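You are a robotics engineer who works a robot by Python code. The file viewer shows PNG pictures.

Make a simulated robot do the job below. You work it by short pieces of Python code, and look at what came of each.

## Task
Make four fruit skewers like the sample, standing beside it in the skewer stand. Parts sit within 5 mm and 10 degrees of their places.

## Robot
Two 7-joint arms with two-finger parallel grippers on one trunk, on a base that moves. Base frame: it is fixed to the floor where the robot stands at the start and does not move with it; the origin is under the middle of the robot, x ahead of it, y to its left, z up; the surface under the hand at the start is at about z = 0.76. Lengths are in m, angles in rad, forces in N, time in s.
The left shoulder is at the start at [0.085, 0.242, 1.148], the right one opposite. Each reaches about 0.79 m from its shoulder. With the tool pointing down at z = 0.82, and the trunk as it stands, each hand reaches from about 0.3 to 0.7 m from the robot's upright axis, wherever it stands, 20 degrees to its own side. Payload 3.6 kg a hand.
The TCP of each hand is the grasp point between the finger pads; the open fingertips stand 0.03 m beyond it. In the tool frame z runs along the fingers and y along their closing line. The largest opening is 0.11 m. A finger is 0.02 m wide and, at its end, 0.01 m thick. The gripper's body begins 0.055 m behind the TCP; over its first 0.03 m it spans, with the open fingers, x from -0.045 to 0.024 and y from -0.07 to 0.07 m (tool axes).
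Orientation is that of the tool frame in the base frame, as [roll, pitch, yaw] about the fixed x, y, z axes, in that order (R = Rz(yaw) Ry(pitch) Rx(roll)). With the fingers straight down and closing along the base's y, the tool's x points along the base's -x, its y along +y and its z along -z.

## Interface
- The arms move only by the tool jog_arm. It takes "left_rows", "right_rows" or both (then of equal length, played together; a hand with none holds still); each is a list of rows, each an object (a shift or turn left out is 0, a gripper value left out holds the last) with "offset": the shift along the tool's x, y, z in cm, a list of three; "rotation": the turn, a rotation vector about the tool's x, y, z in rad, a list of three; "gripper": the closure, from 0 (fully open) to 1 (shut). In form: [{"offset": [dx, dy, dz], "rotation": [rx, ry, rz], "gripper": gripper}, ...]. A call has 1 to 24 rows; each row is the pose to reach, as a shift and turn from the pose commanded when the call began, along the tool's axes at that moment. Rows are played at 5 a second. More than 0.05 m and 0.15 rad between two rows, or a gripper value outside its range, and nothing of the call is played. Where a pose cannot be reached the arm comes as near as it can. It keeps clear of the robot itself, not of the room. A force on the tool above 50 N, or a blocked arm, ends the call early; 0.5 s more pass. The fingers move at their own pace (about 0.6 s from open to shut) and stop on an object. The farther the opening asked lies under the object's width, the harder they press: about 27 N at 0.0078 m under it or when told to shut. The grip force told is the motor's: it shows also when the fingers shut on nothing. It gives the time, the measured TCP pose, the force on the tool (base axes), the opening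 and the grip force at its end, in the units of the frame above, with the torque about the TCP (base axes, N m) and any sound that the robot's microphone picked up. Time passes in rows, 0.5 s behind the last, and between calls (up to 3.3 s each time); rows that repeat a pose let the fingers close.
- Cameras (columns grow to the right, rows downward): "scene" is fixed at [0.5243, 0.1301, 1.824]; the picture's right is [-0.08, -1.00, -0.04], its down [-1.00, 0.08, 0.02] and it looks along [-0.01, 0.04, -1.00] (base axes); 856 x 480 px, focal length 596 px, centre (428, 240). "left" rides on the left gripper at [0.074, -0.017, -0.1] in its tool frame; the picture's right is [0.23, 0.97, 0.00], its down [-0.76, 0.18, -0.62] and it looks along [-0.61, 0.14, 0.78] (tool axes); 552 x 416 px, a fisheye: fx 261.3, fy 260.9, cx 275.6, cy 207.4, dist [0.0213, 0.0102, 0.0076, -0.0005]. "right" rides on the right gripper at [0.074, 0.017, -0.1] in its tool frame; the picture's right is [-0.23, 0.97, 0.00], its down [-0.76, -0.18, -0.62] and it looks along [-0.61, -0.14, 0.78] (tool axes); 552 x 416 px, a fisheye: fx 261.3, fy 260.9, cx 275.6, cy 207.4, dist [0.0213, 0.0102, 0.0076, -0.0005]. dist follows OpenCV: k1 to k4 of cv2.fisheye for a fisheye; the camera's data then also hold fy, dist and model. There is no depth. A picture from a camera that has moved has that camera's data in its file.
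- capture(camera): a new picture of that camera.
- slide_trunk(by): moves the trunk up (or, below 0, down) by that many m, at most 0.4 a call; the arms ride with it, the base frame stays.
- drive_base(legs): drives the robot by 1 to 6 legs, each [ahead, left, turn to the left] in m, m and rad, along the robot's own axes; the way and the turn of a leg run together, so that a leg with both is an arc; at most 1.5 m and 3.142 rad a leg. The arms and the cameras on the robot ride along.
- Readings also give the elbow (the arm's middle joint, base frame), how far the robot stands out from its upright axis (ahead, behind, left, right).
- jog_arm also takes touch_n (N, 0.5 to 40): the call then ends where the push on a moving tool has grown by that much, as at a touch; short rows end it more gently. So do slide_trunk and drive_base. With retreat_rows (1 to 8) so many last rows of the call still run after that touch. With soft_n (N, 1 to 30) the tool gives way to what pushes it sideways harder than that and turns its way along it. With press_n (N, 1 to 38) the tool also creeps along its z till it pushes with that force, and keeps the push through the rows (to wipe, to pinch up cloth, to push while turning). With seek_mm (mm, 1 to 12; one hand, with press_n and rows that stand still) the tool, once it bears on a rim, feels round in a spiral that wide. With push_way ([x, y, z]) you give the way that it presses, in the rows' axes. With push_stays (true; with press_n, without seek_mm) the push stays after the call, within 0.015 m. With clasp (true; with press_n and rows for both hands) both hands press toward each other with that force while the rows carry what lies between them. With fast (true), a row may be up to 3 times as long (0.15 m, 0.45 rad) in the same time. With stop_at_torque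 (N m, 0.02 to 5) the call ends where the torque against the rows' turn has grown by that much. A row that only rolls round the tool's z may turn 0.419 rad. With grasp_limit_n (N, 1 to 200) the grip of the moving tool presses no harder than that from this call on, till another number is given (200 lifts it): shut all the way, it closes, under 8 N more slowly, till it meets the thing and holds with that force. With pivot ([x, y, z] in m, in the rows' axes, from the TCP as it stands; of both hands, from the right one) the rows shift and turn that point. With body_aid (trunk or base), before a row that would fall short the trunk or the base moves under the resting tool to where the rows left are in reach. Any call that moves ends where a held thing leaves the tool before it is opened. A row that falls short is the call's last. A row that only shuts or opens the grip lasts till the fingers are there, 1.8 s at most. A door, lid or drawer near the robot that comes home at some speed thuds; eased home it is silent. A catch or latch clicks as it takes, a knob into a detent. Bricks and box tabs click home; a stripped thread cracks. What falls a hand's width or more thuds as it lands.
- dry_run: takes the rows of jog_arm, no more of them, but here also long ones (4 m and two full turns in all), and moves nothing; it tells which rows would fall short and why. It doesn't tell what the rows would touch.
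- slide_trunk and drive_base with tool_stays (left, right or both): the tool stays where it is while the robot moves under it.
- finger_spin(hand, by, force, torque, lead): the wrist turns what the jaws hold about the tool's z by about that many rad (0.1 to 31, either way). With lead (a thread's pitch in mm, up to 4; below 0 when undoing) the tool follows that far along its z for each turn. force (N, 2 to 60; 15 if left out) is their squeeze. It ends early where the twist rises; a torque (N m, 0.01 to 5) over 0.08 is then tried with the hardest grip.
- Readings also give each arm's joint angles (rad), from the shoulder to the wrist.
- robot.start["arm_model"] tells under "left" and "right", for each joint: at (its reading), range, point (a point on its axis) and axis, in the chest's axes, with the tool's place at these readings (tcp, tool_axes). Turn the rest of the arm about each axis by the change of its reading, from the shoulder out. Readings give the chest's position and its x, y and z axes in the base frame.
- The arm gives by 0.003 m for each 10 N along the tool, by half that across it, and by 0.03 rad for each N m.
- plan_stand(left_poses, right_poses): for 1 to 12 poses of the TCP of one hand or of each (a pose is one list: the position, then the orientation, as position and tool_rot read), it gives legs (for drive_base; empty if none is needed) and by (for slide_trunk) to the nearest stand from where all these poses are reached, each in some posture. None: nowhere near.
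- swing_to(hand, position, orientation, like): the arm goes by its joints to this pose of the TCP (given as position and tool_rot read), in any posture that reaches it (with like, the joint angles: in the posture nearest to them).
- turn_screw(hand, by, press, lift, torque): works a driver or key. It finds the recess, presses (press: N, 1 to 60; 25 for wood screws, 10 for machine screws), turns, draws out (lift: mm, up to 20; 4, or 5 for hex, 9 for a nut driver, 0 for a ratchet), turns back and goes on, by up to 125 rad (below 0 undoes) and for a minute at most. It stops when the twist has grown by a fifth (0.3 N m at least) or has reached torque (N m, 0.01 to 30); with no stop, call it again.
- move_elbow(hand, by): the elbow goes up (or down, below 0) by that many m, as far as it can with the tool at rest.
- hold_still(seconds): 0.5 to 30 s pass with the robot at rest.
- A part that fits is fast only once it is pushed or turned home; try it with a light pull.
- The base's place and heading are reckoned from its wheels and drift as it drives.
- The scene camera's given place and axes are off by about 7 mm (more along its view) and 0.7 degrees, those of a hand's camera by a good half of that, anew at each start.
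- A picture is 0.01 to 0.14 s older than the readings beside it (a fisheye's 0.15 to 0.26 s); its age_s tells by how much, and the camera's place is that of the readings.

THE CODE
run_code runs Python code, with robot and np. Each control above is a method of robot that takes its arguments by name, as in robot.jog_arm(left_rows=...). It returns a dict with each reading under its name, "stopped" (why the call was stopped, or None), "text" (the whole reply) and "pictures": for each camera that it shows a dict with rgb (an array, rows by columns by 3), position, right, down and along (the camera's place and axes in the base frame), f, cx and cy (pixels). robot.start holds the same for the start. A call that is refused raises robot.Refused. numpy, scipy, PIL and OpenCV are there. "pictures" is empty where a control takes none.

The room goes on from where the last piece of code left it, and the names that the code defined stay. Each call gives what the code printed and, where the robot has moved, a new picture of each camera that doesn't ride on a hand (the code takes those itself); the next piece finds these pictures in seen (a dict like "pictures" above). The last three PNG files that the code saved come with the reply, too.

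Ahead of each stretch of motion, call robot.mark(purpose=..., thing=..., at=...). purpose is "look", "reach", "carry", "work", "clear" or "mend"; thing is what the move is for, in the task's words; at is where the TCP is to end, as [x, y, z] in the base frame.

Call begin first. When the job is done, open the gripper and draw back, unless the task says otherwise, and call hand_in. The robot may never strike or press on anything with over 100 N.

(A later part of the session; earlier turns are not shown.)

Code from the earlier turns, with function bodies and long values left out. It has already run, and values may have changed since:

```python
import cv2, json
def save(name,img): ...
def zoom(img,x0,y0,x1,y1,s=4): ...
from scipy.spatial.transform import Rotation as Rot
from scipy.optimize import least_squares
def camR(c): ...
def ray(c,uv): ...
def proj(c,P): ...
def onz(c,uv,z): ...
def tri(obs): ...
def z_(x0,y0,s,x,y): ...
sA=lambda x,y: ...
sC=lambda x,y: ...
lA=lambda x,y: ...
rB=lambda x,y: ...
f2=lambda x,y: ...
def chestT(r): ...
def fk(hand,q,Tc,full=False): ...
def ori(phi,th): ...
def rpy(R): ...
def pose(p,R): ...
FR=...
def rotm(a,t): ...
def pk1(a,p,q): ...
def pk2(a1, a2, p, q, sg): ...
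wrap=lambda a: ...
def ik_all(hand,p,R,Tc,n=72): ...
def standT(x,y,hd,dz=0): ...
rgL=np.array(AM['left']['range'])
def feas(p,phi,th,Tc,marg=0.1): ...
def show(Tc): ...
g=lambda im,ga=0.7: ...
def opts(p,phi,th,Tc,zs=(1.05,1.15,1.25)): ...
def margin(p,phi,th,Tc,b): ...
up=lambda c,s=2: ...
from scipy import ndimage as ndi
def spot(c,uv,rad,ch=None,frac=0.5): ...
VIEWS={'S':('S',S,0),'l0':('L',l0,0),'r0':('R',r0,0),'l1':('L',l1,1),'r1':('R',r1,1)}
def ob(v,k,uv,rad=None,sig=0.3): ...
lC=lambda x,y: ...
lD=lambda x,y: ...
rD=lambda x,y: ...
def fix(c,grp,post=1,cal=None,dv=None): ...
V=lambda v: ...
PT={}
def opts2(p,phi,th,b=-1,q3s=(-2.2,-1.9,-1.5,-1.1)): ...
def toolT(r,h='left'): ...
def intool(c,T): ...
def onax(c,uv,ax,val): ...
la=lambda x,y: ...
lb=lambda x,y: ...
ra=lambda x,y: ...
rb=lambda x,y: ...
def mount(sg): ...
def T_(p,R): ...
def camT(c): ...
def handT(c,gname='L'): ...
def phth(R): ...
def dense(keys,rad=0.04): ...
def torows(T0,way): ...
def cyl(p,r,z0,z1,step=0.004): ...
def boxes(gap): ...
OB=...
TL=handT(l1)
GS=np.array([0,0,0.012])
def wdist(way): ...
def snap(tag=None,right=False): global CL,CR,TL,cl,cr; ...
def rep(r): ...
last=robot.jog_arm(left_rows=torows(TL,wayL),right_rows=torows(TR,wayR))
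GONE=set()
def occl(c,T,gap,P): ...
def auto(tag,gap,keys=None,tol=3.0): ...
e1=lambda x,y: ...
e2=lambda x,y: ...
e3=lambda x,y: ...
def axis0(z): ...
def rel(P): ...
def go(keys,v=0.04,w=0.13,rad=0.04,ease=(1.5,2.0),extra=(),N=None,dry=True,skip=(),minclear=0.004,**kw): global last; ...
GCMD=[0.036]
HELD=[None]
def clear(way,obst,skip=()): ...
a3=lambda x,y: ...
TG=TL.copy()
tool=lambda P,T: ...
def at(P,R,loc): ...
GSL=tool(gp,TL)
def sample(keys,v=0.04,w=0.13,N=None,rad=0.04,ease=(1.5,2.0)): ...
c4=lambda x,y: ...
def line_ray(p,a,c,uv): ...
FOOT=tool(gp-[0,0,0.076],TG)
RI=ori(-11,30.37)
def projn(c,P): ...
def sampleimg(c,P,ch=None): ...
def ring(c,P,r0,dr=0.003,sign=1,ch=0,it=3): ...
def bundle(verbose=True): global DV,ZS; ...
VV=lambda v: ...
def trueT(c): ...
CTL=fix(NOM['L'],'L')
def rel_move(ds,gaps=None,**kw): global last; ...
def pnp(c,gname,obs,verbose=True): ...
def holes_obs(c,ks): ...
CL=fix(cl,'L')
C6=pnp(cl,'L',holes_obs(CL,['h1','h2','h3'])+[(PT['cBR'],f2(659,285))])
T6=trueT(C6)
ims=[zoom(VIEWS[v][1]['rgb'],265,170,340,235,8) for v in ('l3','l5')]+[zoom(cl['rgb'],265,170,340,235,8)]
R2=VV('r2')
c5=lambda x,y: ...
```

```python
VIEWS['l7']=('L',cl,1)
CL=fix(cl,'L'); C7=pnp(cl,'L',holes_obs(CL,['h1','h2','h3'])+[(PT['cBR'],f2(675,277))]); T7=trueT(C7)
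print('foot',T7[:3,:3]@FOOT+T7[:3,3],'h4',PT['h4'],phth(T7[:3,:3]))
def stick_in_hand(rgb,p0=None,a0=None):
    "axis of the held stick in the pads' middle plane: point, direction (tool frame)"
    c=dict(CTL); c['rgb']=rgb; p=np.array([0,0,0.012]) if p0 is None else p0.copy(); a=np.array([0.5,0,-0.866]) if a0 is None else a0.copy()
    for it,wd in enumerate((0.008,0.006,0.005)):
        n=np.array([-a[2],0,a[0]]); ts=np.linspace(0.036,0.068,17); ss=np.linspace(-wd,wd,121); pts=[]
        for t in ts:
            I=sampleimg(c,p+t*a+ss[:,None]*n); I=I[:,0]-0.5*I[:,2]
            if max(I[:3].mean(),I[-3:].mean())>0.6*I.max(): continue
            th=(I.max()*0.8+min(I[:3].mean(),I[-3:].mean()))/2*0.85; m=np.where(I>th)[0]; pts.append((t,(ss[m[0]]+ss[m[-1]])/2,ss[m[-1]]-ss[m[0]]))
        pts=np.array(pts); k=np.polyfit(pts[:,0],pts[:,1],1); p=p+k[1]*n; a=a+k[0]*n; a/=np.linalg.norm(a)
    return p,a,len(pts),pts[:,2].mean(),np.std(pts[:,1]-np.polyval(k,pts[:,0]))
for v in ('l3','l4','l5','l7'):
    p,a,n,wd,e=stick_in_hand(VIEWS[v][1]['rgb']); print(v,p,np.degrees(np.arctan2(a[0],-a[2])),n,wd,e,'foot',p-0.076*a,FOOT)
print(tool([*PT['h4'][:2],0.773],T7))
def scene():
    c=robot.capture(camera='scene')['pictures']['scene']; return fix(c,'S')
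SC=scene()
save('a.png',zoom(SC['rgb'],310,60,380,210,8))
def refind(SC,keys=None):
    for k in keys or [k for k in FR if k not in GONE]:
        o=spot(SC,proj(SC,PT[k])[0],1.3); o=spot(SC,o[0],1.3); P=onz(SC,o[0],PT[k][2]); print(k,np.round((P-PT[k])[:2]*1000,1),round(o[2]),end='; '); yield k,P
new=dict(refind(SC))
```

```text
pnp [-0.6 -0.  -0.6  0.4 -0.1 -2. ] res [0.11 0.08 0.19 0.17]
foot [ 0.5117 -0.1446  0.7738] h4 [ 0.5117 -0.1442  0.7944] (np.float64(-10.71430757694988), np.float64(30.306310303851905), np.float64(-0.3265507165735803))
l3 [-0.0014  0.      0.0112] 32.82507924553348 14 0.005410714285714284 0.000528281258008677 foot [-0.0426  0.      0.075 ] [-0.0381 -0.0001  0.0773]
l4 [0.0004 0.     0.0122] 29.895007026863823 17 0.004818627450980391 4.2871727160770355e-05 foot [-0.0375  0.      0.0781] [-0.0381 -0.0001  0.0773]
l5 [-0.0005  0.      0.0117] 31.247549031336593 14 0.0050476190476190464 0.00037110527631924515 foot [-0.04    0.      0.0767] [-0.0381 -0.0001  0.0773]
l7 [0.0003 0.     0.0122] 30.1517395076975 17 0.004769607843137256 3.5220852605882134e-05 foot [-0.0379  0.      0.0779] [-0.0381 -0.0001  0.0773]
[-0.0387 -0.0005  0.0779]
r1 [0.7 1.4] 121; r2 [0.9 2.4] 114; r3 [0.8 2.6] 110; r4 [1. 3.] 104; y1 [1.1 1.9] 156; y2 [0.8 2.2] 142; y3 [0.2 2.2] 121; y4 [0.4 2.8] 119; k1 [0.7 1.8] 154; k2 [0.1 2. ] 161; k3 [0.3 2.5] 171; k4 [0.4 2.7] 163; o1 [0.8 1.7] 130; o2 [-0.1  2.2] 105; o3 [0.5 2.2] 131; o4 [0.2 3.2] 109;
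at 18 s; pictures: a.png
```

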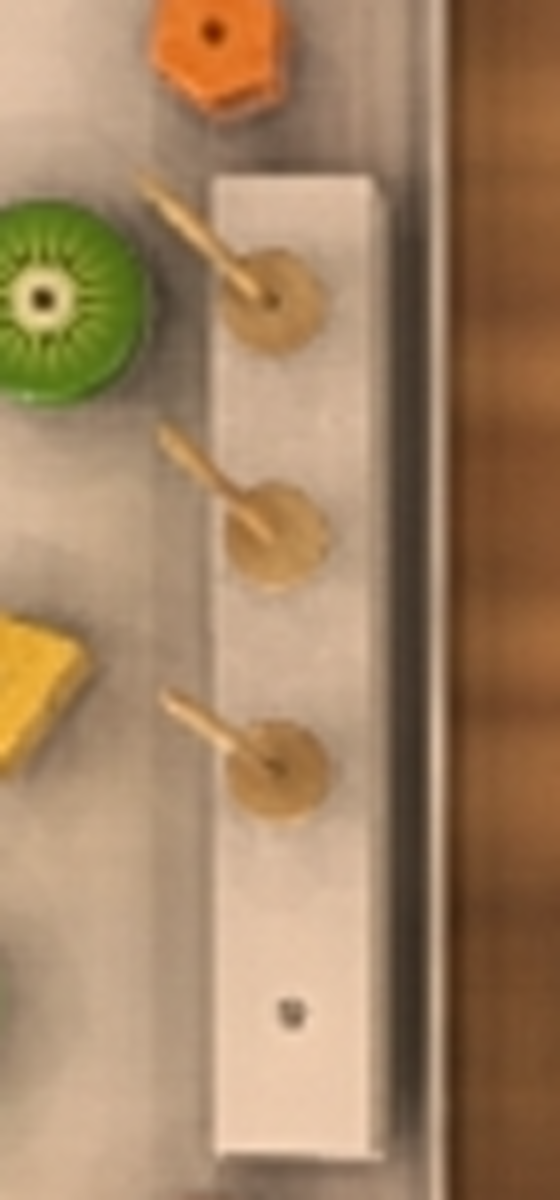

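```python
def rigid(A,B):
    a,b=A.mean(0),B.mean(0); U,_,Vt=np.linalg.svd((B-b).T@(A-a)); R=U@Vt; return R,b-R@a
ks=list(new); R2d,t2d=rigid(np.array([PT[k][:2] for k in ks]),np.array([new[k][:2] for k in ks]))
PT0={k:v.copy() for k,v in PT.items()}
for k in FR: PT[k]=np.r_[R2d@PT[k][:2]+t2d,PT[k][2]]
s8=lambda x,y:z_(310,60,8,x,y)
COL={k:onz(SC,s8(*v),0.806) for k,v in {'s1':(274,302),'s2':(277,535),'s3':(278,770)}.items()}
TIP={k:onz(SC,s8(*v),0.929) for k,v in {'s1':(140,178),'s2':(162,426),'s3':(163,693)}.items()}
print(COL,TIP,onz(SC,s8(292,1014),0.79))
for k in COL: OB[k]=np.r_[cyl(COL[k],0.011,0.805,0.808),np.linspace(COL[k],TIP[k],40)]
for k in FR: OB[k]=cyl(PT[k],{'r':0.0198,'y':0.02,'k':0.022,'o':0.0155}[k[0]],0.765,PT[k][2])
def stickob(h): OB['st'+h]=np.r_[cyl(PT[h],0.011,0.81,0.814),cyl(PT[h],0.003,0.795,0.88),cyl(PT[h],0.006,0.88,0.937)]
stickob('h4'); HELD[0]=None
# arm links, by following the joints along a way
def follow(way,q0=None):
    q=np.array(q0 if q0 is not None else last['left_joint angles']); out=[]; Tc_=chestT(last)
    for p,R,g_ in way:
        for it in range(8):
            T,pts,axs=fk('left',q,Tc_,True); e=np.r_[p-T[:3,3],Rot.from_matrix(R@T[:3,:3].T).as_rotvec()]
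            J=np.r_[np.cross(axs,T[:3,3]-pts).T,axs.T]; q=q+J.T@np.linalg.solve(J@J.T+1e-5*np.eye(6),e)
        out.append((q.copy(),pts[3],pts[4],pts[5]))
    return out
def armclear(way):
    F=follow(way); X=np.concatenate([v[v[:,2]>0.87] for v in OB.values()]); best=1
    for q,E,A,W in F:
        for a,b in ((E,A),(A,W)):
            t=np.clip((X-a)@(b-a)/((b-a)@(b-a)),0,1); best=min(best,np.linalg.norm(X-a-t[:,None]*(b-a),axis=1).min()-0.055)
    Q=np.array([f[0] for f in F]); m=np.minimum(Q-rgL[:,0],rgL[:,1]-Q).min(0)
    return 'arm clear %.3f, joint margin %.2f (j%d), min|q6| %.2f, end q %s'%(best,m.min(),m.argmin()+1,abs(Q[:,5]).min(),np.round(Q[-1],2)),best
def play(way,skip=(),minclear=0.004,T0=None,**kw):
    global last
    T0=TL if T0 is None else T0
    cz=clear(way,OB,skip); ac=armclear(way); print(len(way),'rows; clear',[(float(a),b,c_,d_) for a,b,c_,d_ in cz[:3]],'wrist',np.array(wdist(way)),ac[0])
    assert cz[0][0]>=minclear*1000 and ac[1]>0.02,'too close'
    rows=torows(T0,way); d=robot.dry_run(left_rows=rows); assert d['text'].startswith('every row'),d['text']
    last=robot.jog_arm(left_rows=rows,**kw); GCMD[0]=way[-1][2]; rep(last); snap()
    print(' off',np.round((TL[:3,3]-way[-1][0])*1000,1),'ori',np.round(phth(TL[:3,:3]),2)); return last
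def fwd(R): v=np.array([R[0,2],R[1,2],0]); return v/np.linalg.norm(v)
def leave_stick_to(k,phi=-11):
    p,R=TL[:3,3],TL[:3,:3]; RS=ori(phi,30.2)
    g_=np.array([*COL[k][:2],0.845]); pre=g_-RS@GS+[0,0,0.06]-0.018*fwd(RS)
    back=p-0.03*fwd(R)+[0,0,0.05]
    mid=np.array([0.5*(back[0]+pre[0])+0.0,0.13,0.995]) if p[1]<0.05 else np.array([back[0]+0.01,back[1]+0.02,0.99])
    keys=[(p,R,0.026),(back,R,0.03,0.03,0.03),(mid,ori(0,29),0.036,0.06),(pre+[-0.005,-0.005,0.08],RS,0.036,0.05),(pre,RS,0.036)]
    return [(p,R,0.014),(p,R,0.026)]+sample(keys,v=0.045),g_-RS@GS
way,pg=leave_stick_to('s3'); print(clear(way[1:],OB),np.array([w[0] for w in way]))
```

```text
{'s1': array([0.7547, 0.2746, 0.806 ]), 's2': array([0.7058, 0.2785, 0.806 ]), 's3': array([0.6564, 0.2829, 0.806 ])} {'s1': array([0.7515, 0.2786, 0.929 ]), 's2': array([0.7055, 0.2788, 0.929 ]), 's3': array([0.6563, 0.2832, 0.929 ])} [0.6061 0.2873 0.79  ]
[(np.float64(3.7), 'sth4', 'finger', 3), (np.float64(15.9), 's3', 'finger', 14), (np.float64(23.0), 'sample', 'finger', 10), (np.float64(51.0), 's2', 'finger', 16), (np.float64(95.6), 's1', 'finger', 16)] [[ 0.5055 -0.1447  0.8592]
 [ 0.5055 -0.1447  0.8592]
 [ 0.5007 -0.1439  0.8673]
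 [ 0.4867 -0.1405  0.8916]
 [ 0.4816 -0.1226  0.9133]
 [ 0.4914 -0.0863  0.9261]
 [ 0.5028 -0.0474  0.9385]
 [ 0.5141 -0.0084  0.9509]
 [ 0.5255  0.0306  0.9633]
 [ 0.5368  0.0696  0.9758]
 [ 0.5492  0.1087  0.9866]
 [ 0.5642  0.1478  0.9931]
 [ 0.5816  0.1864  0.9951]
 [ 0.6     0.2247  0.9952]
 [ 0.6183  0.2622  0.9901]
 [ 0.6298  0.2841  0.9575]
 [ 0.6322  0.2868  0.9259]
 [ 0.6328  0.2875  0.9154]]
at 18 s; pictures: none, as the robot has not moved
```

```python
def leave_stick_to(k,phi=-11):
    p,R=TL[:3,3],TL[:3,:3]; RS=ori(phi,30.2)
    g_=np.array([*COL[k][:2],0.845]); pre=g_-RS@GS+[0,0,0.06]-0.018*fwd(RS)
    back=p-0.042*fwd(R)+[0,0,0.05]
    mid=np.array([0.55,0.13,1.0]) if p[1]<-0.1 else np.array([back[0]+0.03,back[1]+0.08,1.0])
    keys=[(p,R,0.028),(back,R,0.032,0.02,0.03),(mid,ori(0,29),0.036,0.06),(pre+[-0.005,-0.005,0.085],RS,0.036,0.05),(pre,RS,0.036)]
    return [(p,R,0.016),(p,R,0.028)]+sample(keys,v=0.045),g_-RS@GS
way,pg=leave_stick_to('s3')
robot.mark(purpose='clear',thing='skewer stick',at=way[4][0].tolist())
print(clear(way[1:],OB))
robot.mark(purpose='reach',thing='skewer stick',at=pg.tolist())
play(way,minclear=0.003)
save('l.png',up(cl))
```

```text
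[(np.float64(6.4), 'sth4', 'rail', 0), (np.float64(16.9), 's3', 'finger', 14), (np.float64(28.0), 'sample', 'finger', 10), (np.float64(51.0), 's2', 'finger', 16), (np.float64(95.6), 's1', 'finger', 16)]
18 rows; clear [(2.8, 'sth4', 'finger', 0), (16.9, 's3', 'finger', 15), (28.0, 'sample', 'finger', 11)] wrist [0.297 0.528] arm clear 0.074, joint margin 0.20 (j4), min|q6| 1.50, end q [ 0.9   1.49 -0.93  2.23  1.31 -1.5  -1.43]
Traceback (most recent call last):
  File "code34", line 13, in <module>
    play(way,minclear=0.003)
    ~~~~^^^^^^^^^^^^^^^^^^^^
  File "code33", line 35, in play
    assert cz[0][0]>=minclear*1000 and ac[1]>0.02,'too close'
           ^^^^^^^^^^^^^^^^^^^^^^^^^^^^^^^^^^^^^^
AssertionError: too close
at 18 s; pictures: none, as the robot has not moved
```

```python
def release(gap,back=0.042,upz=0.05,skip=(),pre=None):
    p,R=TL[:3,3].copy(),TL[:3,:3].copy(); e=p-back*fwd(R)+[0,0,upz]
    way=[(p,R,gap if pre is None else pre),(p,R,gap)]+sample([(p,R,gap),(e,R,gap)],v=0.032,ease=(1.5,1.0))
    return way,e
way,e=release(0.028)
robot.mark(purpose='clear',thing='skewer stick',at=e.tolist()); play(way,minclear=0.003)
save('a.png',up(cl)); VIEWS['l8']=('L',cl,1)
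def to_stick(k,phi=-11):
    p,R=TL[:3,3],TL[:3,:3]; RS=ori(phi,30.2)
    g_=np.array([*COL[k][:2],0.845]); pre=g_-RS@GS+[0,0,0.06]-0.018*fwd(RS)
    mid=np.array([0.55,0.13,1.0]) if p[1]<-0.1 else np.array([p[0]+0.03,p[1]+0.08,1.0])
    keys=[(p,R,GCMD[0]),(mid,ori(0,29),0.036,0.06),(pre+[-0.005,-0.005,0.085],RS,0.036,0.05),(pre,RS,0.036)]
    return sample(keys,v=0.045),g_-RS@GS
way,pg=to_stick('s3')
robot.mark(purpose='reach',thing='skewer stick',at=pg.tolist()); play(way,minclear=0.012)
save('l.png',up(cl))
```

```text
6 rows; clear [(6.4, 'sth4', 'rail', 0), (249.2, 'sample', 'rail', 0), (397.9, 's3', 'rail', 0)] wrist [0.499 0.528] arm clear 0.074, joint margin 0.39 (j2), min|q6| 1.95, end q [ 1.42 -0.01 -1.38  1.39  1.47 -2.23 -0.66]
t 20.4 stop: None | pos [0.4641, -0.1381, 0.9099] F [-0.3, -0.4, 0.1] M [0.0, -0.02, -0.01] gap 0.0281 grip 0.2 
 q [1.417, -0.009, -1.382, 1.393, 1.475, -2.234, -0.651] elbow [0.4556, 0.1563, 1.0502] chest [0.0774, 0.1692, 1.1509]
  >> left joints allow a turn about the tool's z of: [2.269, -4.189]
 off [-1.4  0.9 -0.1] ori [-10.85  30.17  -0.32]
14 rows; clear [(16.7, 's3', 'finger', 11), (18.2, 'sth4', 'finger', 0), (28.3, 'sample', 'finger', 7)] wrist [0.297 0.487] arm clear 0.088, joint margin 0.20 (j4), min|q6| 1.49, end q [ 0.92  1.49 -0.96  2.23  1.31 -1.49 -1.42]
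t 23.7 stop: None | pos [0.6358, 0.2858, 0.9161] F [-0.3, 0.0, -0.3] M [0.01, 0.01, 0.01] gap 0.0362 grip 0.1 
 q [1.023, 1.487, -1.054, 2.224, 1.321, -1.487, -1.431] elbow [0.4531, 0.5765, 1.1241] chest [0.0774, 0.1694, 1.1505]
  >> left joints allow a turn about the tool's z of: [1.571, -4.363]
 off [ 2.9 -2.1  1.2] ori [-11.07  30.14   0.04]
at 24 s; pictures: scene, a.png, l.png
```

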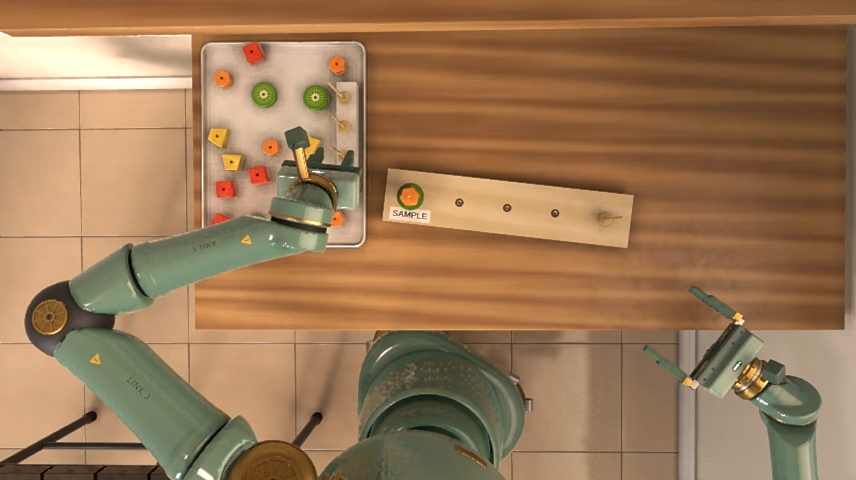

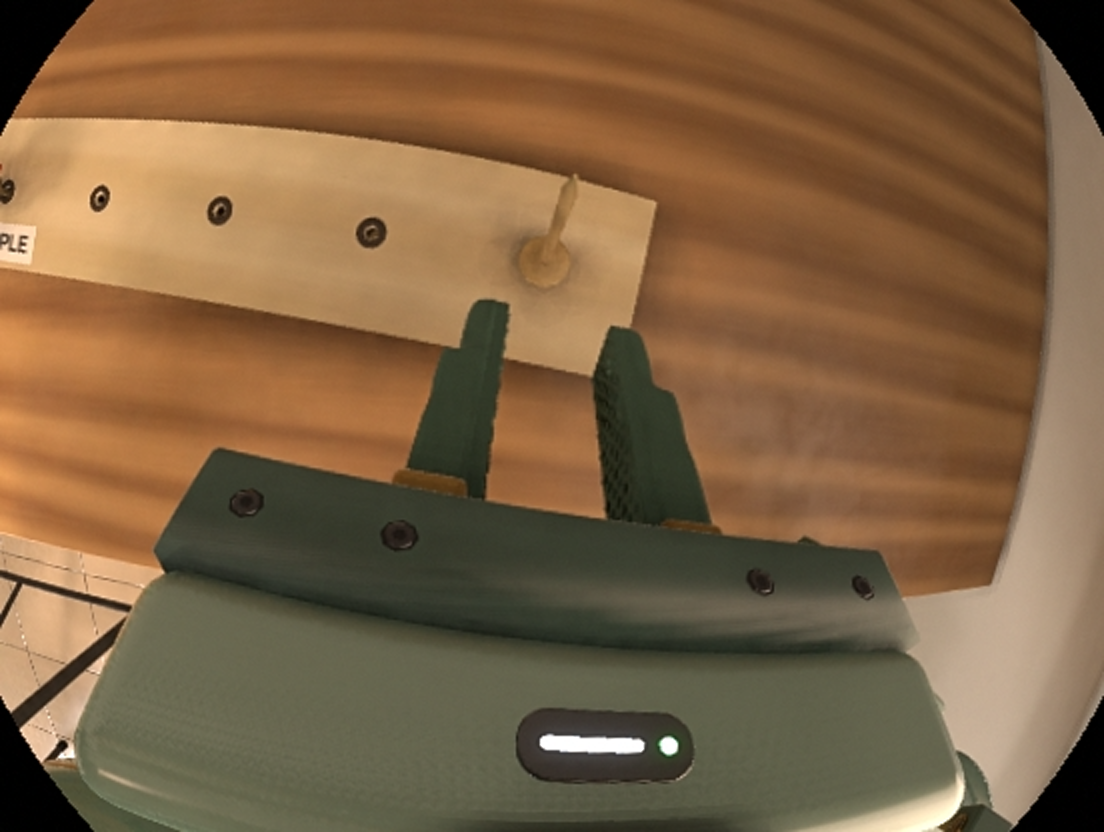

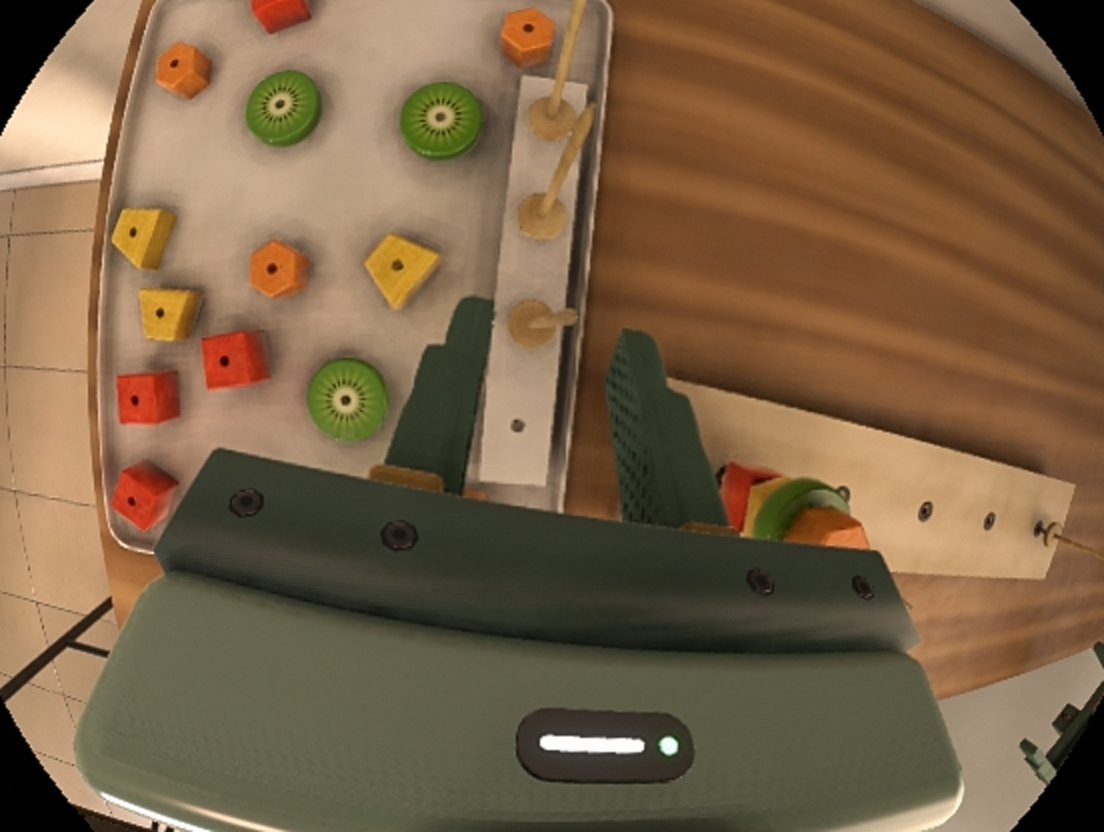

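```python
def fruit_obs(c,gap,keys=None,tol=3.5):
    T=trueT(c); out=[]
    for k in keys or [k for k in FR if k not in GONE]:
        uv=proj(c,PT[k])[0]; dist=np.linalg.norm(PT[k]-c['position'])
        if not(8<uv[0]<544 and 8<uv[1]<408) or np.hypot(uv[0]-276,uv[1]-207)>285 or occl(c,T,gap,PT[k]) or (c['position'][2]-PT[k][2])/dist<0.55: continue
        rad=0.0025*261/dist; o=spot(c,uv,rad)
        if o is None or np.linalg.norm(o[0]-uv)>tol: continue
        o=spot(c,o[0],rad)
        if o is None or not(0.6<o[1]/rad<1.3) or o[2]<25: continue
        out.append((PT[k],o[0],k))
    return out
def collar_fit(k):
    global CC,TT
    CC=pnp(cl,'L',fruit_obs(CL,GCMD[0])); TT=trueT(CC)
    P,rr,e=ring(CC,COL[k],0.0108,sign=-1,ch=(1,0,-1.6)); print('collar',P,rr,e,COL[k]); 
    uv=proj(CC,TIP[k])[0]; x0,y0=int(uv[0])-35,int(uv[1])-20; save('a.png',zoom(cl['rgb'],x0,y0,x0+50,y0+40,20)); print('tip px in zoom',(uv-[x0,y0]+.5)*20)
    return P,(x0,y0)
P,o0=collar_fit('s3')
print(onz(CC,spot(CC,f2(517,425),3)[0],0.79))
```

```text
pnp [-0.2  1.  -0.1 -1.8  0.9 -1.2] res [0.19 0.06 0.1  0.1  0.33 0.09 0.2  0.17 0.05 0.23 0.17]
collar [0.6562 0.2824 0.806 ] 0.010994353091227859 0.10337098207484613 [0.6564 0.2829 0.806 ]
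tip px in zoom [726.9698 410.3855]
[0.6064 0.2877 0.79  ]
at 24 s; pictures: a.png
```

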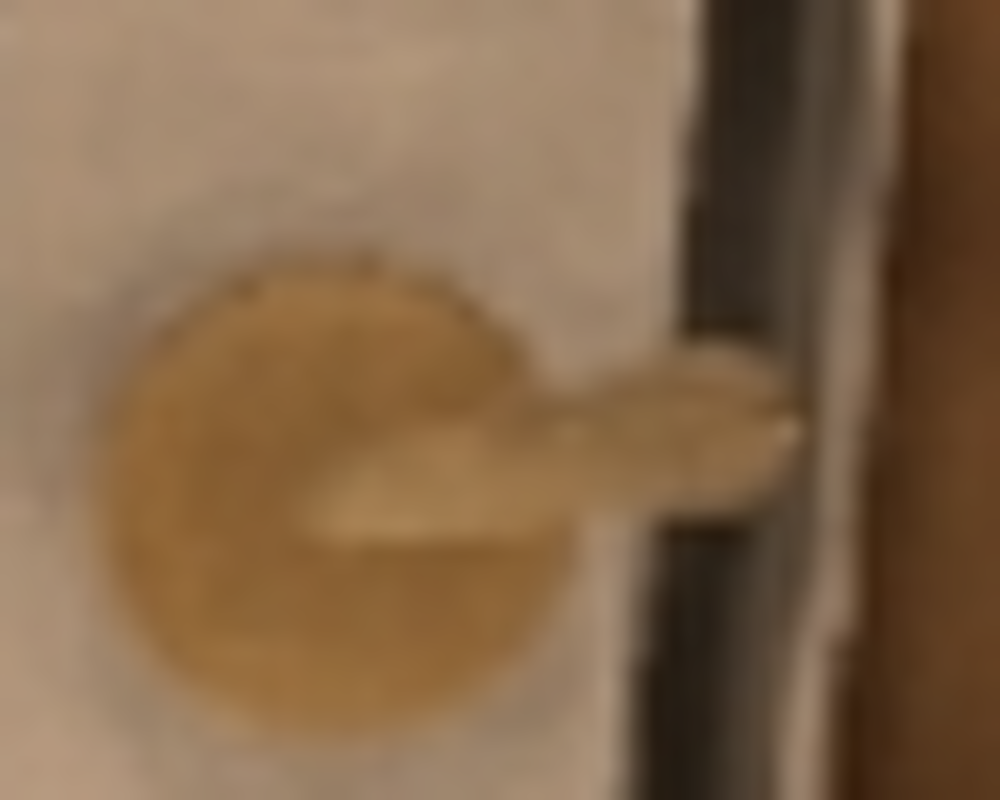

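```python
def grip_stick(k,P,tippx):
    global TG,FOOT,GSL,AXL
    tip=onz(CC,tippx,0.9305); lean=(tip-P)/(tip[2]-P[2]); print('tip',tip,'lean',lean)
    RS=ori(phth(TT[:3,:3])[0],30.2); f=fwd(RS); s=RS[:,1]
    hole=P+lean*(0.781-P[2]); g_=P+lean*(0.845-P[2]); g_=g_+((hole-g_)@s)*s; pg=g_-RS@GS
    robot.mark(purpose='reach',thing='skewer stick',at=pg.tolist())
    way=sample([(TT[:3,3],TT[:3,:3],GCMD[0]),(pg+[0,0,0.02],RS,0.022,0.02),(pg,RS,0.016)],v=0.025)+[(pg,RS,0.0)]*2
    play(way,skip=[k],T0=TT,minclear=0.015)
    c=pnp(cl,'L',fruit_obs(CL,0.004)); TG=trueT(c); p,a=stick_fit(); 
    FOOT=p-0.076*a; AXL=a; print('foot in world',TG[:3,:3]@FOOT+TG[:3,3],'expected',P+lean*(0.769-P[2]),'axis',TG[:3,:3]@a)
    HELD[0]=tool(np.r_[cyl(g_,0.002,0.768,0.93),cyl(g_,0.011,0.804,0.807)],TG); del OB[k]
def stick_fit(rgb=None):
    c=dict(CTL); c['rgb']=cl['rgb'] if rgb is None else rgb; p=np.array([0,0,0.012]); a=np.array([0.5,0,-0.866])
    for it,(wd,t1) in enumerate(((0.009,0.05),(0.006,0.06),(0.0045,0.066),(0.0045,0.066))):
        n=np.array([-a[2],0,a[0]]); ts=np.linspace(0.032,t1,24); ss=np.linspace(-wd,wd,181); pts=[]
        for t in ts:
            I=sampleimg(c,p+t*a+ss[:,None]*n); I=I[:,0]-0.5*I[:,2]; G=ndi.gaussian_filter1d(I,4,order=1,mode='nearest')
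            if max(I[:3].mean(),I[-3:].mean())>0.5*I.max(): continue
            i,j=G.argmax(),G.argmin()
            if 0.003<ss[j]-ss[i]<0.0065: pts.append((t,(ss[i]+ss[j])/2))
        pts=np.array(pts); k=np.polyfit(pts[:,0],pts[:,1],1); p=p+k[1]*n; a=a+k[0]*n; a/=np.linalg.norm(a)
    p=p+a*((np.array([0,0,0.012])-p)@a)
    print(' stick fit n',len(pts),'sd %.3f'%(1000*np.std(pts[:,1]-np.polyval(k,pts[:,0]))),'angle %.2f'%np.degrees(np.arctan2(a[0],-a[2])),'foot n %.2f'%(1000*(p-0.076*a)@[0.866,0,0.5]))
    return p,a
for v in ('l3','l4','l5','l7'): stick_fit(VIEWS[v][1]['rgb'])
grip_stick('s3',P,z_(*o0,20,785,430))
save('l.png',up(cl))
```

```text
stick fit n 24 sd 0.048 angle 30.07 foot n 6.30
 stick fit n 24 sd 0.033 angle 30.02 foot n 6.29
 stick fit n 24 sd 0.024 angle 30.02 foot n 6.29
 stick fit n 24 sd 0.025 angle 30.25 foot n 5.91
tip [0.6558 0.2822 0.9305] lean [-0.0032 -0.0019  1.    ]
7 rows; clear [(31.8, 's2', 'finger', 5), (42.4, 'sample', 'rail', 5), (54.3, 'y3', 'finger', 4)] wrist [0.322 0.351] arm clear 0.081, joint margin 0.30 (j4), min|q6| 1.34, end q [ 0.93  1.4  -1.12  2.1   1.13 -1.34 -1.45]
t 25.6 stop: None | pos [0.6549, 0.2838, 0.8549] F [0.4, -0.8, -0.1] M [-0.01, 0.0, 0.0] gap 0.003 grip 27.1 
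 q [0.923, 1.398, -1.112, 2.086, 1.121, -1.339, -1.459] elbow [0.4642, 0.5627, 1.0968] chest [0.0775, 0.1694, 1.1505]
  >> left joints allow a turn about the tool's z of: [1.571, -4.538]
 off [ 2.4  0.1 -1.3] ori [-11.    30.36  -0.06]
 pnp [ 0.3  0.6 -0.5 -0.6  1.1 -0.8] res [0.13 0.06 0.06 0.07 0.16 0.06 0.2  0.23]
 stick fit n 24 sd 0.022 angle 30.54 foot n 3.26
foot in world [0.6557 0.2826 0.7684] expected [0.6563 0.2825 0.769 ] axis [ 0.0037 -0.0008  1.    ]
at 26 s; pictures: scene, l.png
```

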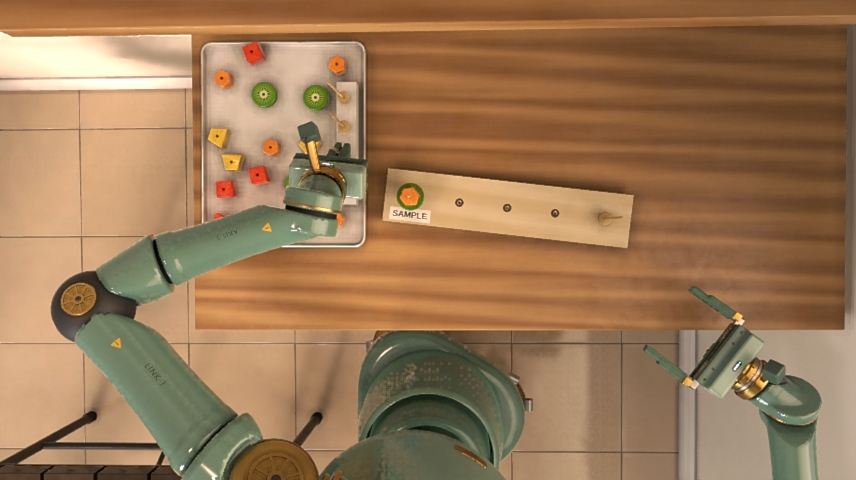

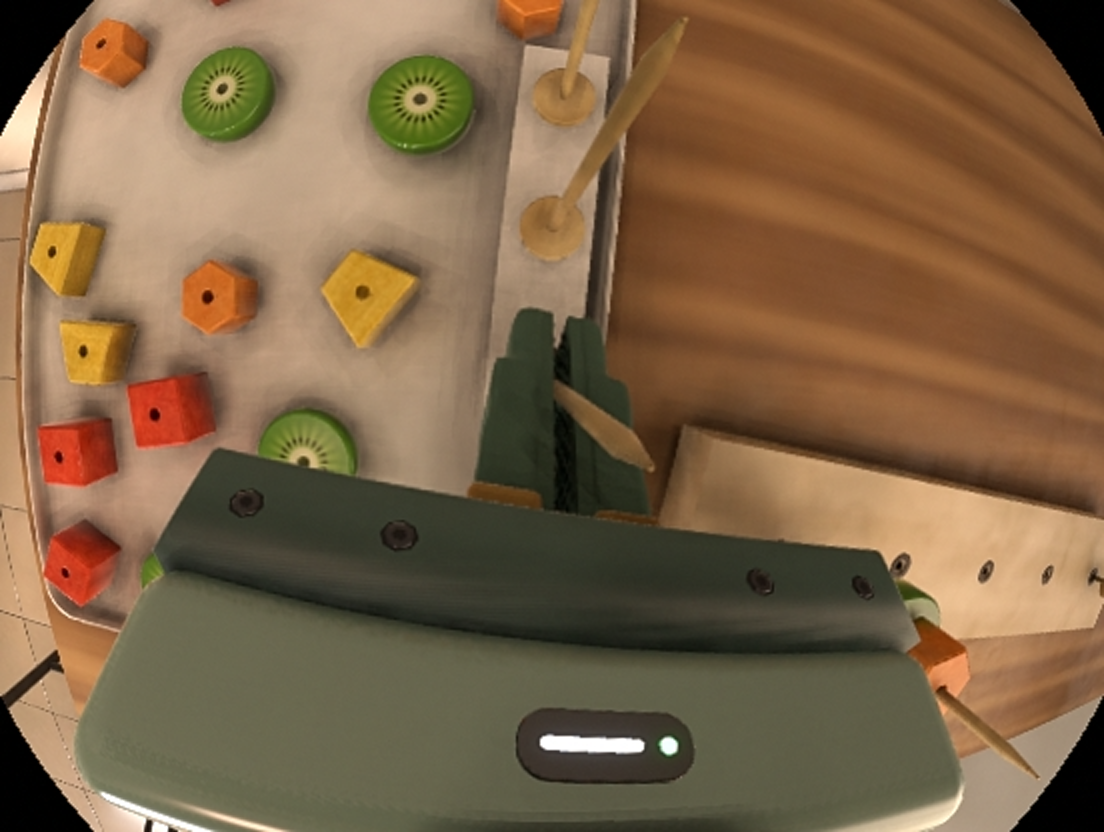

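```python
def carry_stick(h,phi=-11,zc=0.91):
    global RI
    R0=TG[:3,:3]; f0=R0@FOOT+TG[:3,3]; ax=R0@AXL
    RI=ori(phi,np.degrees(np.arctan2(AXL[0],-AXL[2]))); H=np.array([*PT[h][:2],ZS['h']])
    K=lambda P,R,*a:(at(P,R,FOOT),R,0.0)+a
    over=np.array([max(0.625,f0[0]-(f0[0]-H[0])*(f0[1]-0.175)/(f0[1]-H[1])),0.175,zc])
    keys=[(TG[:3,3],R0,0.0),K(f0+0.035*ax,R0,0.0,0.017),K(f0+[0,0,zc-0.77],R0,0.06),K(over,RI,0.05),K(H+[0.006,0.012,zc-0.8-(0.03 if h!='h1' else 0)],RI,0.05),K(H+[0,0,0.03],RI,0.02),K(H+[0,0,0.006],RI,0,0.015)]
    way=sample(keys,v=0.045); return way
way=carry_stick('h3'); print(np.array([w[0]+w[1]@FOOT for w in way]))
robot.mark(purpose='carry',thing='skewer stick',at=at([*PT['h3'][:2],0.773],RI,FOOT).tolist())
play(way,T0=TG,minclear=0.015)
snap(None,True); save('l.png',up(cl)); save('c.png',zoom(cr['rgb'],260,20,340,90,14))
```

```text
[[ 0.6557  0.2826  0.7739]
 [ 0.6558  0.2826  0.7903]
 [ 0.6558  0.2826  0.8072]
 [ 0.6558  0.2826  0.8333]
 [ 0.6553  0.281   0.8722]
 [ 0.648   0.2556  0.9044]
 [ 0.6362  0.2143  0.9094]
 [ 0.623   0.1729  0.9078]
 [ 0.6079  0.1324  0.9033]
 [ 0.5919  0.0924  0.897 ]
 [ 0.5759  0.0525  0.8907]
 [ 0.5599  0.0125  0.8845]
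 [ 0.544  -0.0272  0.8766]
 [ 0.532  -0.056   0.8551]
 [ 0.5291 -0.0621  0.8301]
 [ 0.5282 -0.0637  0.8148]
 [ 0.5281 -0.064   0.8039]
 [ 0.5281 -0.064   0.8003]]
18 rows; clear [(22.3, 'sth4', 'rail', 17), (28.0, 's2', 'held', 0), (29.6, 's2', 'finger', 3)] wrist [0.327 0.455] arm clear 0.058, joint margin 0.32 (j4), min|q6| 1.35, end q [ 1.31  0.27 -1.31  1.63  1.38 -2.19 -0.76]
t 30.2 stop: None | pos [0.5238, -0.0608, 0.8866] F [-1.4, 0.3, 0.1] M [0.0, 0.03, -0.01] gap 0.0031 grip 27.1 
 q [1.351, 0.29, -1.372, 1.646, 1.405, -2.152, -0.742] elbow [0.4978, 0.2368, 1.0356] chest [0.0775, 0.1691, 1.1504]
  >> left joints allow a turn about the tool's z of: [2.269, -4.538]
 off [-2.5  1.8 -0.6] ori [-11.21  30.4   -0.03]
at 30 s; pictures: scene, l.png, c.png
```

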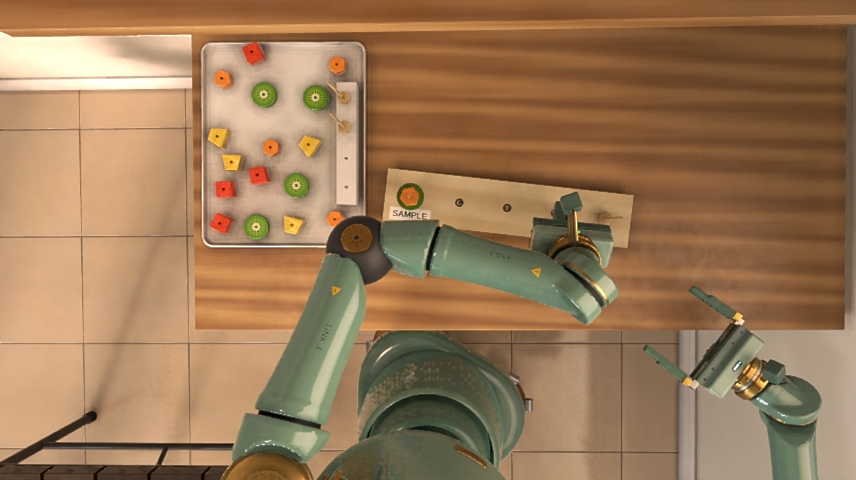

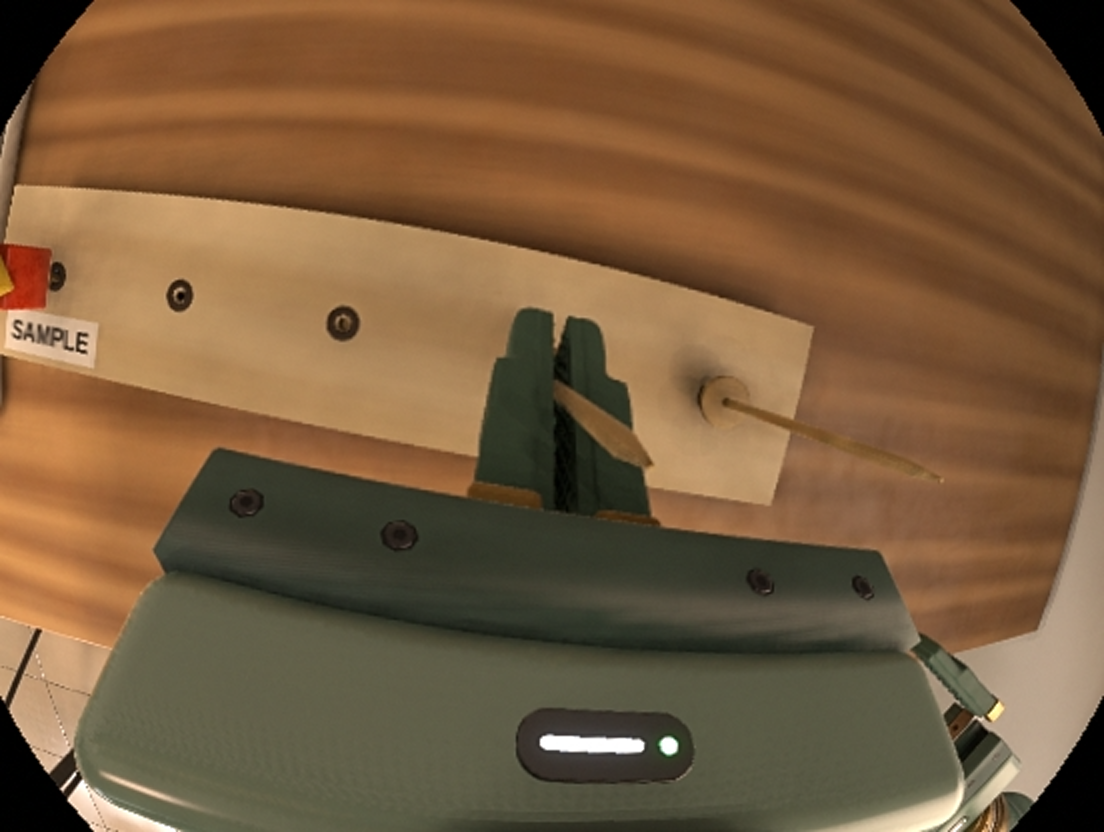

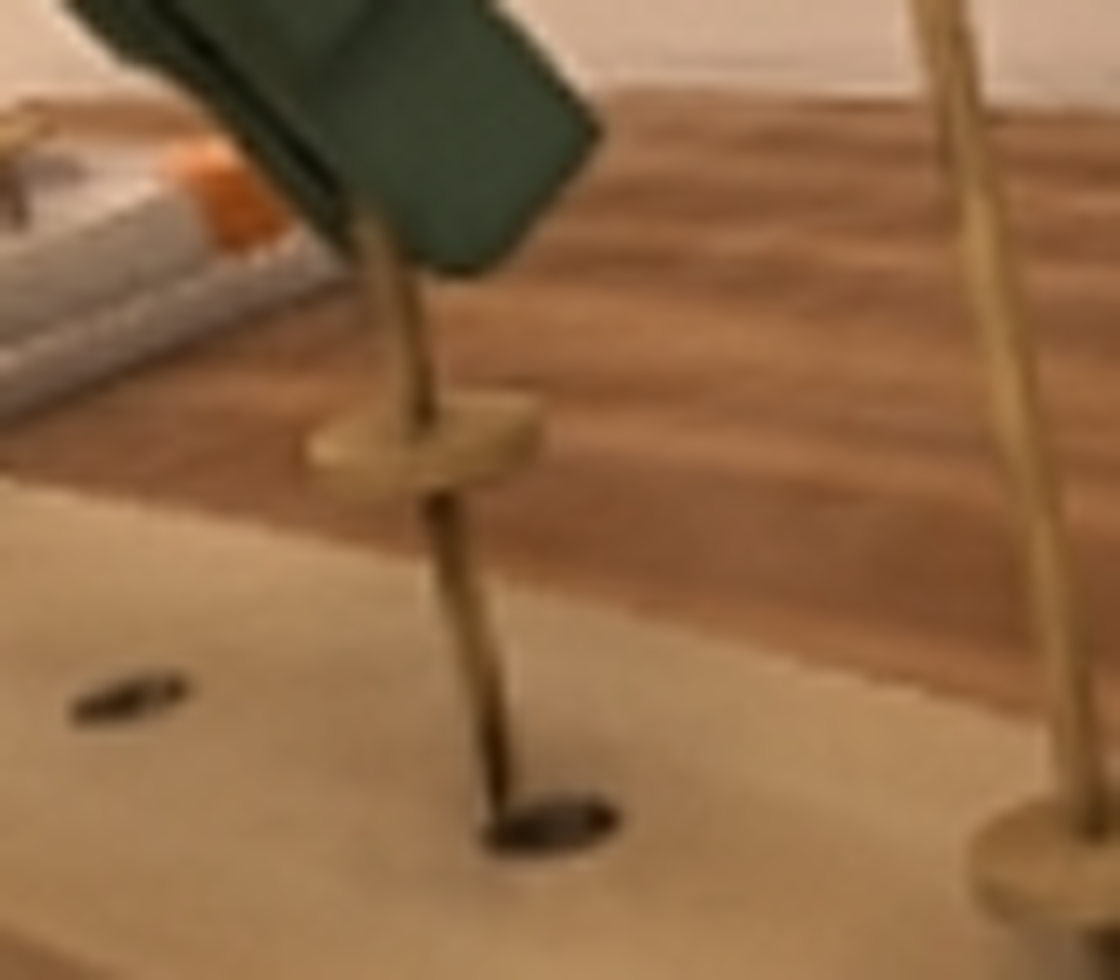

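```python
VIEWS['l9']=('L',cl,1)
U=(PT['h1']-PT['h4'])*[1,1,0]; PITCH=np.linalg.norm(U)/3; U/=np.linalg.norm(U); Vv=np.array([U[1],-U[0],0]); O=np.array([*(PT['h1']+PT['h4'])[:2]/2,ZS['h']])
uv_=lambda P:np.array([(P-O)@U,(P-O)@Vv])
print(PITCH,[uv_(PT[k]) for k in ('cBL','cFL','cBR','cFR')],[uv_(onz(CL,f2(*p),ZS['h'])) for p in [(8,311),(99,323),(95,368),(5,352)]])
HU={'h0':2.5*PITCH,'h1':1.5*PITCH,'h2':0.5*PITCH,'h3':-0.5*PITCH,'h4':-1.5*PITCH}
HP={k:O+u*U for k,u in HU.items()}
SM=dict(vb=0.045,vf=-0.045,ul=0.253,ur=-0.169,la=0.174,lb=0.236,lc=-0.0185,ld=-0.041)
STK={'h0':(0.024,0.898),'h4':(0.012,0.815)}   # what stands on each hole: radius, top
def elements():
    E=[]
    for u in np.arange(SM['ur']+0.006,SM['ul']-0.004,0.005): E+=[(O+u*U+SM['vb']*Vv,Vv,-1,'vb',1),(O+u*U+SM['vf']*Vv,-Vv,-1,'vf',-1)]
    for v in np.arange(-0.04,0.041,0.004): E+=[(O+SM['ul']*U+v*Vv,U,-1,'ul',1),(O+SM['ur']*U+v*Vv,-U,-1,'ur',-1)]
    for v in np.linspace(SM['ld']+0.003,SM['lc']-0.003,6): E+=[(O+SM['la']*U+v*Vv,-U,-1,'la',-1)]
    for k in HP:
        for t in np.linspace(0,2*np.pi,20,endpoint=False): n=np.cos(t)*U+np.sin(t)*Vv; E.append((HP[k]+0.00725*n,n,1,k,0))
    return E
def hidden(c,T,gap,P,held=None):
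    o=c['position']; X=P[:,None,:]+np.linspace(0.0,0.93,140)[None,:,None]*(o-P)[:,None,:]; bad=np.zeros(len(P),bool)
    q=(X-T[:3,3])@T[:3,:3]
    for lo,hi,bn in boxes(gap):
        if bn in('cam','wrist'): continue
        bad|=((q>np.array(lo)-0.003)&(q<np.array(hi)+0.003)).all(2).any(1)
    if held is not None: bad|=(np.linalg.norm(q-held[0],axis=2)<held[1]).any(1)
    for k,(r,zt) in STK.items():
        d=np.hypot(X[...,0]-HP[k][0],X[...,1]-HP[k][1]); bad|=((d<r+0.003)&(X[...,2]>0.809)&(X[...,2]<zt+0.001)).any(1)|((d<np.where(X[...,2]<0.81,0.0045,0.008))&(X[...,2]<0.94)).any(1)
    return bad
def edge_meas(c,gap,held=None,wd=0.003):
    E=elements(); P=np.array([e[0] for e in E]); N=np.array([e[1] for e in E]); uv=proj(c,P); T=trueT(c)
    ok=(uv[:,0]>6)&(uv[:,0]<545)&(uv[:,1]>6)&(uv[:,1]<409)&(np.hypot(uv[:,0]-276,uv[:,1]-207)<280)&~hidden(c,T,gap,P,held)
    sil=np.array([e[3] in('vb','vf','ul','ur') for e in E]); ok&=~(sil&(((c['position']-P)*N).sum(1)>-0.003))
    ss=np.linspace(-wd,wd,61); out=[]
    for i in np.where(ok)[0]:
        ppm=np.linalg.norm(proj(c,P[i]+0.001*N[i])[0]-uv[i])
        if ppm<0.4: continue
        I=sampleimg(c,P[i]+ss[:,None]*N[i]); I=I[:,2] if E[i][3]=='la' else I[:,1]
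        G=E[i][2]*ndi.gaussian_filter1d(I,0.5/ppm/(ss[1]-ss[0])/1000,order=1,mode='nearest')/(ss[1]-ss[0])/1000/ppm; j=G.argmax()
        if j<4 or j>56 or G[j]<7: continue
        s=ss[j]+(ss[1]-ss[0])*0.5*(G[j-1]-G[j+1])/(G[j-1]-2*G[j]+G[j+1]); out.append((P[i],N[i],proj(c,P[i]+s*N[i])[0],ppm,E[i][3],E[i][4]))
    return out
def loc_stand(craw,gap,held=None,verbose=True,ret=False):
    d=np.zeros(6); sd=np.array([.0007]*3+[.0025]*3); c0=fix(craw,'L')
    for wd in (0.004,0.0025):
        M=edge_meas(fix(craw,'L',1,None,d),gap,held,wd); P=np.array([m[0] for m in M]);N=np.array([m[1] for m in M]);ppm=np.array([m[3] for m in M])
        D=np.array([ray(c0,m[2])[1] for m in M])@camR(c0)
        def e(d):
            c=fix(craw,'L',1,None,d); W=D@camR(c).T; X=c['position']+W*((O[2]-c['position'][2])/W[:,2])[:,None]; return ((X-P)*N).sum(1)*1000
        s=least_squares(lambda d:np.r_[e(d)*ppm/0.35,d/sd],d,x_scale=0.001,loss='soft_l1',f_scale=1.5); d=s.x
    r=e(d); nm=np.array([m[4] for m in M])
    if verbose: print(' loc',np.round(d*1000,1),' '.join('%s:%d %.2f'%(k,(nm==k).sum(),np.median(r[nm==k])) for k in sorted(set(nm))),'mad %.2f'%np.median(abs(r)))
    c=fix(craw,'L',1,None,d)
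    return (c,r,nm,np.array([m[5] for m in M])) if ret else c
for it in range(4):
    acc={}
    for v,gp_ in (('l4',0.004),('l5',0.004),('l7',0.004),('l8',0.028),('l9',0.004)):
        c,r,nm,sg=loc_stand(VIEWS[v][1],gp_,verbose=it==3,ret=True)
        for k in set(nm):
            if k in SM and (nm==k).sum()>3: acc.setdefault(k,[]).append(np.median(r[nm==k]*sg[nm==k]))
    for k in acc: SM[k]+=np.mean(acc[k])/1000*(1.3 if it<3 else 1)
print(SM)
T7=trueT(loc_stand(VIEWS['l7'][1],0.004)); p,a=stick_fit(VIEWS['l7'][1]['rgb']); print('seated',T7[:3,:3]@(p-0.066*a)+T7[:3,3]-HP['h4'])
TT=trueT(loc_stand(cl,0.004)); p,a=stick_fit(); FOOT=p-0.076*a; f=TT[:3,:3]@FOOT+TT[:3,3]; print('foot',f,HP['h3']-f,TT[:3,:3]@a)
R2=VV('r2'); print(line_ray(f,TT[:3,:3]@a,R2,z_(260,20,14,500,810)),line_ray(HP['h3'],np.array([0,0,1.]),R2,z_(260,20,14,551,826)))
```

```text
0.08180617755541127 [array([0.2501, 0.0448]), array([ 0.2501, -0.0449]), array([-0.1683,  0.0451]), array([-0.1682, -0.0441])] [array([ 0.2416, -0.022 ]), array([ 0.1709, -0.0192]), array([ 0.1706, -0.0412]), array([ 0.2414, -0.0439])]
 loc [-0.1  0.1 -2.2  0.7 -1.9 -1.2] h1:20 -0.01 h2:20 0.06 h3:20 0.01 la:2 -0.65 ur:11 0.02 vb:72 0.00 vf:54 -0.02 mad 0.10
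 loc [-0.5 -0.  -0.6 -0.   1.9 -0.3] h1:20 0.03 h2:20 0.07 h3:20 0.08 ur:8 -0.10 vb:62 -0.01 vf:50 0.01 mad 0.10
 loc [-0.6  0.1 -1.3 -0.8  1.2 -1. ] h1:14 0.07 h2:20 0.05 h3:20 0.10 ur:8 -0.01 vb:56 0.01 vf:20 -0.01 mad 0.09
 loc [-0.2 -0.3 -0.  -0.4  2.4  0.2] h1:20 0.06 h2:20 0.07 h3:20 0.08 la:3 2.24 ur:14 -0.03 vb:56 -0.01 vf:57 0.01 mad 0.10
 loc [-0.6  0.1  0.9 -0.8  2.9  2.4] h1:20 0.05 h2:20 0.03 la:1 -1.41 ur:15 0.06 vb:79 -0.00 vf:58 -0.02 mad 0.08
{'vb': np.float64(0.04502543504243406), 'vf': np.float64(-0.04499926478777268), 'ul': 0.253, 'ur': np.float64(-0.1688731221497427), 'la': 0.174, 'lb': 0.236, 'lc': -0.0185, 'ld': -0.041}
 loc [-0.6  0.1 -1.2 -0.7  1.2 -1. ] h1:14 0.07 h2:20 0.05 h3:20 0.10 ur:8 -0.01 vb:56 0.01 vf:20 -0.00 mad 0.09
 stick fit n 24 sd 0.025 angle 30.25 foot n 5.91
seated [ 0.0001 -0.0008 -0.0102]
 loc [-0.6  0.1  0.9 -0.8  2.9  2.4] h1:20 0.04 h2:20 0.03 la:1 -1.41 ur:15 0.06 vb:79 -0.01 vf:58 -0.01 mad 0.08
 stick fit n 24 sd 0.017 angle 30.57 foot n 3.23
foot [ 0.5249 -0.0623  0.7988] [ 0.0031 -0.0017 -0.0045] [0.0034 0.0022 1.    ]
(array([ 0.5249, -0.0623,  0.7978]), array([-0.0009,  0.0009,  0.    ]), np.float64(-0.0009664594956656523)) (array([ 0.5281, -0.064 ,  0.7947]), array([-0.0001,  0.0001,  0.    ]), np.float64(0.00039932369361689324))
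at 30 s; pictures: none, as the robot has not moved
```

```python
def avgcap(cam,n=4):
    ps=[robot.capture(camera=cam)['pictures'][cam] for _ in range(n)]; c=dict(ps[-1]); c['rgb']=np.mean([p['rgb'] for p in ps],0).round().astype(np.uint8); return c
RC=dict(R2); RC['rgb']=avgcap('right')['rgb']
def side_offset(RC,f,ax,ts,wd=0.005):
    d=f-RC['position']; n=np.cross(d,[0,0,1.]); n/=np.linalg.norm(n); ss=np.linspace(-wd,wd,81); out=[]
    for t in ts:
        I=sampleimg(RC,f+t*ax+ss[:,None]*n)@[1,1,1.]; bg=np.linspace(I[:5].mean(),I[-5:].mean(),81); w=np.maximum(bg-I,0); w=np.maximum(w-0.3*w.max(),0); out.append((w@ss)/w.sum()*1000)
    return n,np.round(out,2)
print(side_offset(RC,f,TT[:3,:3]@a,[0.003,0.006,0.01,0.014,0.018,0.022,0.026,0.03]))
for k in ('h3','h2'):
    P_,rr,e=ring(RC,HP[k],0.0072,dr=0.004); n=np.cross(HP[k]-RC['position'],[0,0,1.]); n/=np.linalg.norm(n); print(k,(P_-HP[k])@n*1000,rr,e, line_ray(HP[k],np.array([0,0,1.]),RC,spot(RC,proj(RC,HP[k])[0],4)[0])[1]@n*1000)
im=zoom(RC['rgb'],280,45,315,90,24)
for t in np.linspace(0,0.04,9):
    u=(proj(RC,f+t*TT[:3,:3]@a)[0]-[280,45]+.5)*24; cv2.circle(im,(int(u[0]),int(u[1])),3,(0,255,255),-1)
u=(proj(RC,HP['h3'])[0]-[280,45]+.5)*24; cv2.circle(im,(int(u[0]),int(u[1])),3,(0,255,255),-1)
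save('a.png',im)
```

```text
(array([ 0.7201, -0.6939,  0.    ]), array([-0.62, -0.46, -0.13, -0.14, -0.32, -0.62, -0.72, -0.47]))
h3 -0.37422957334020296 0.007154815371900847 0.3187126496109085 -1.2322232507800666
h2 -0.2190888972916406 0.007064924817235796 0.499337732516154 -0.17671589382851238
at 30 s; pictures: a.png
```

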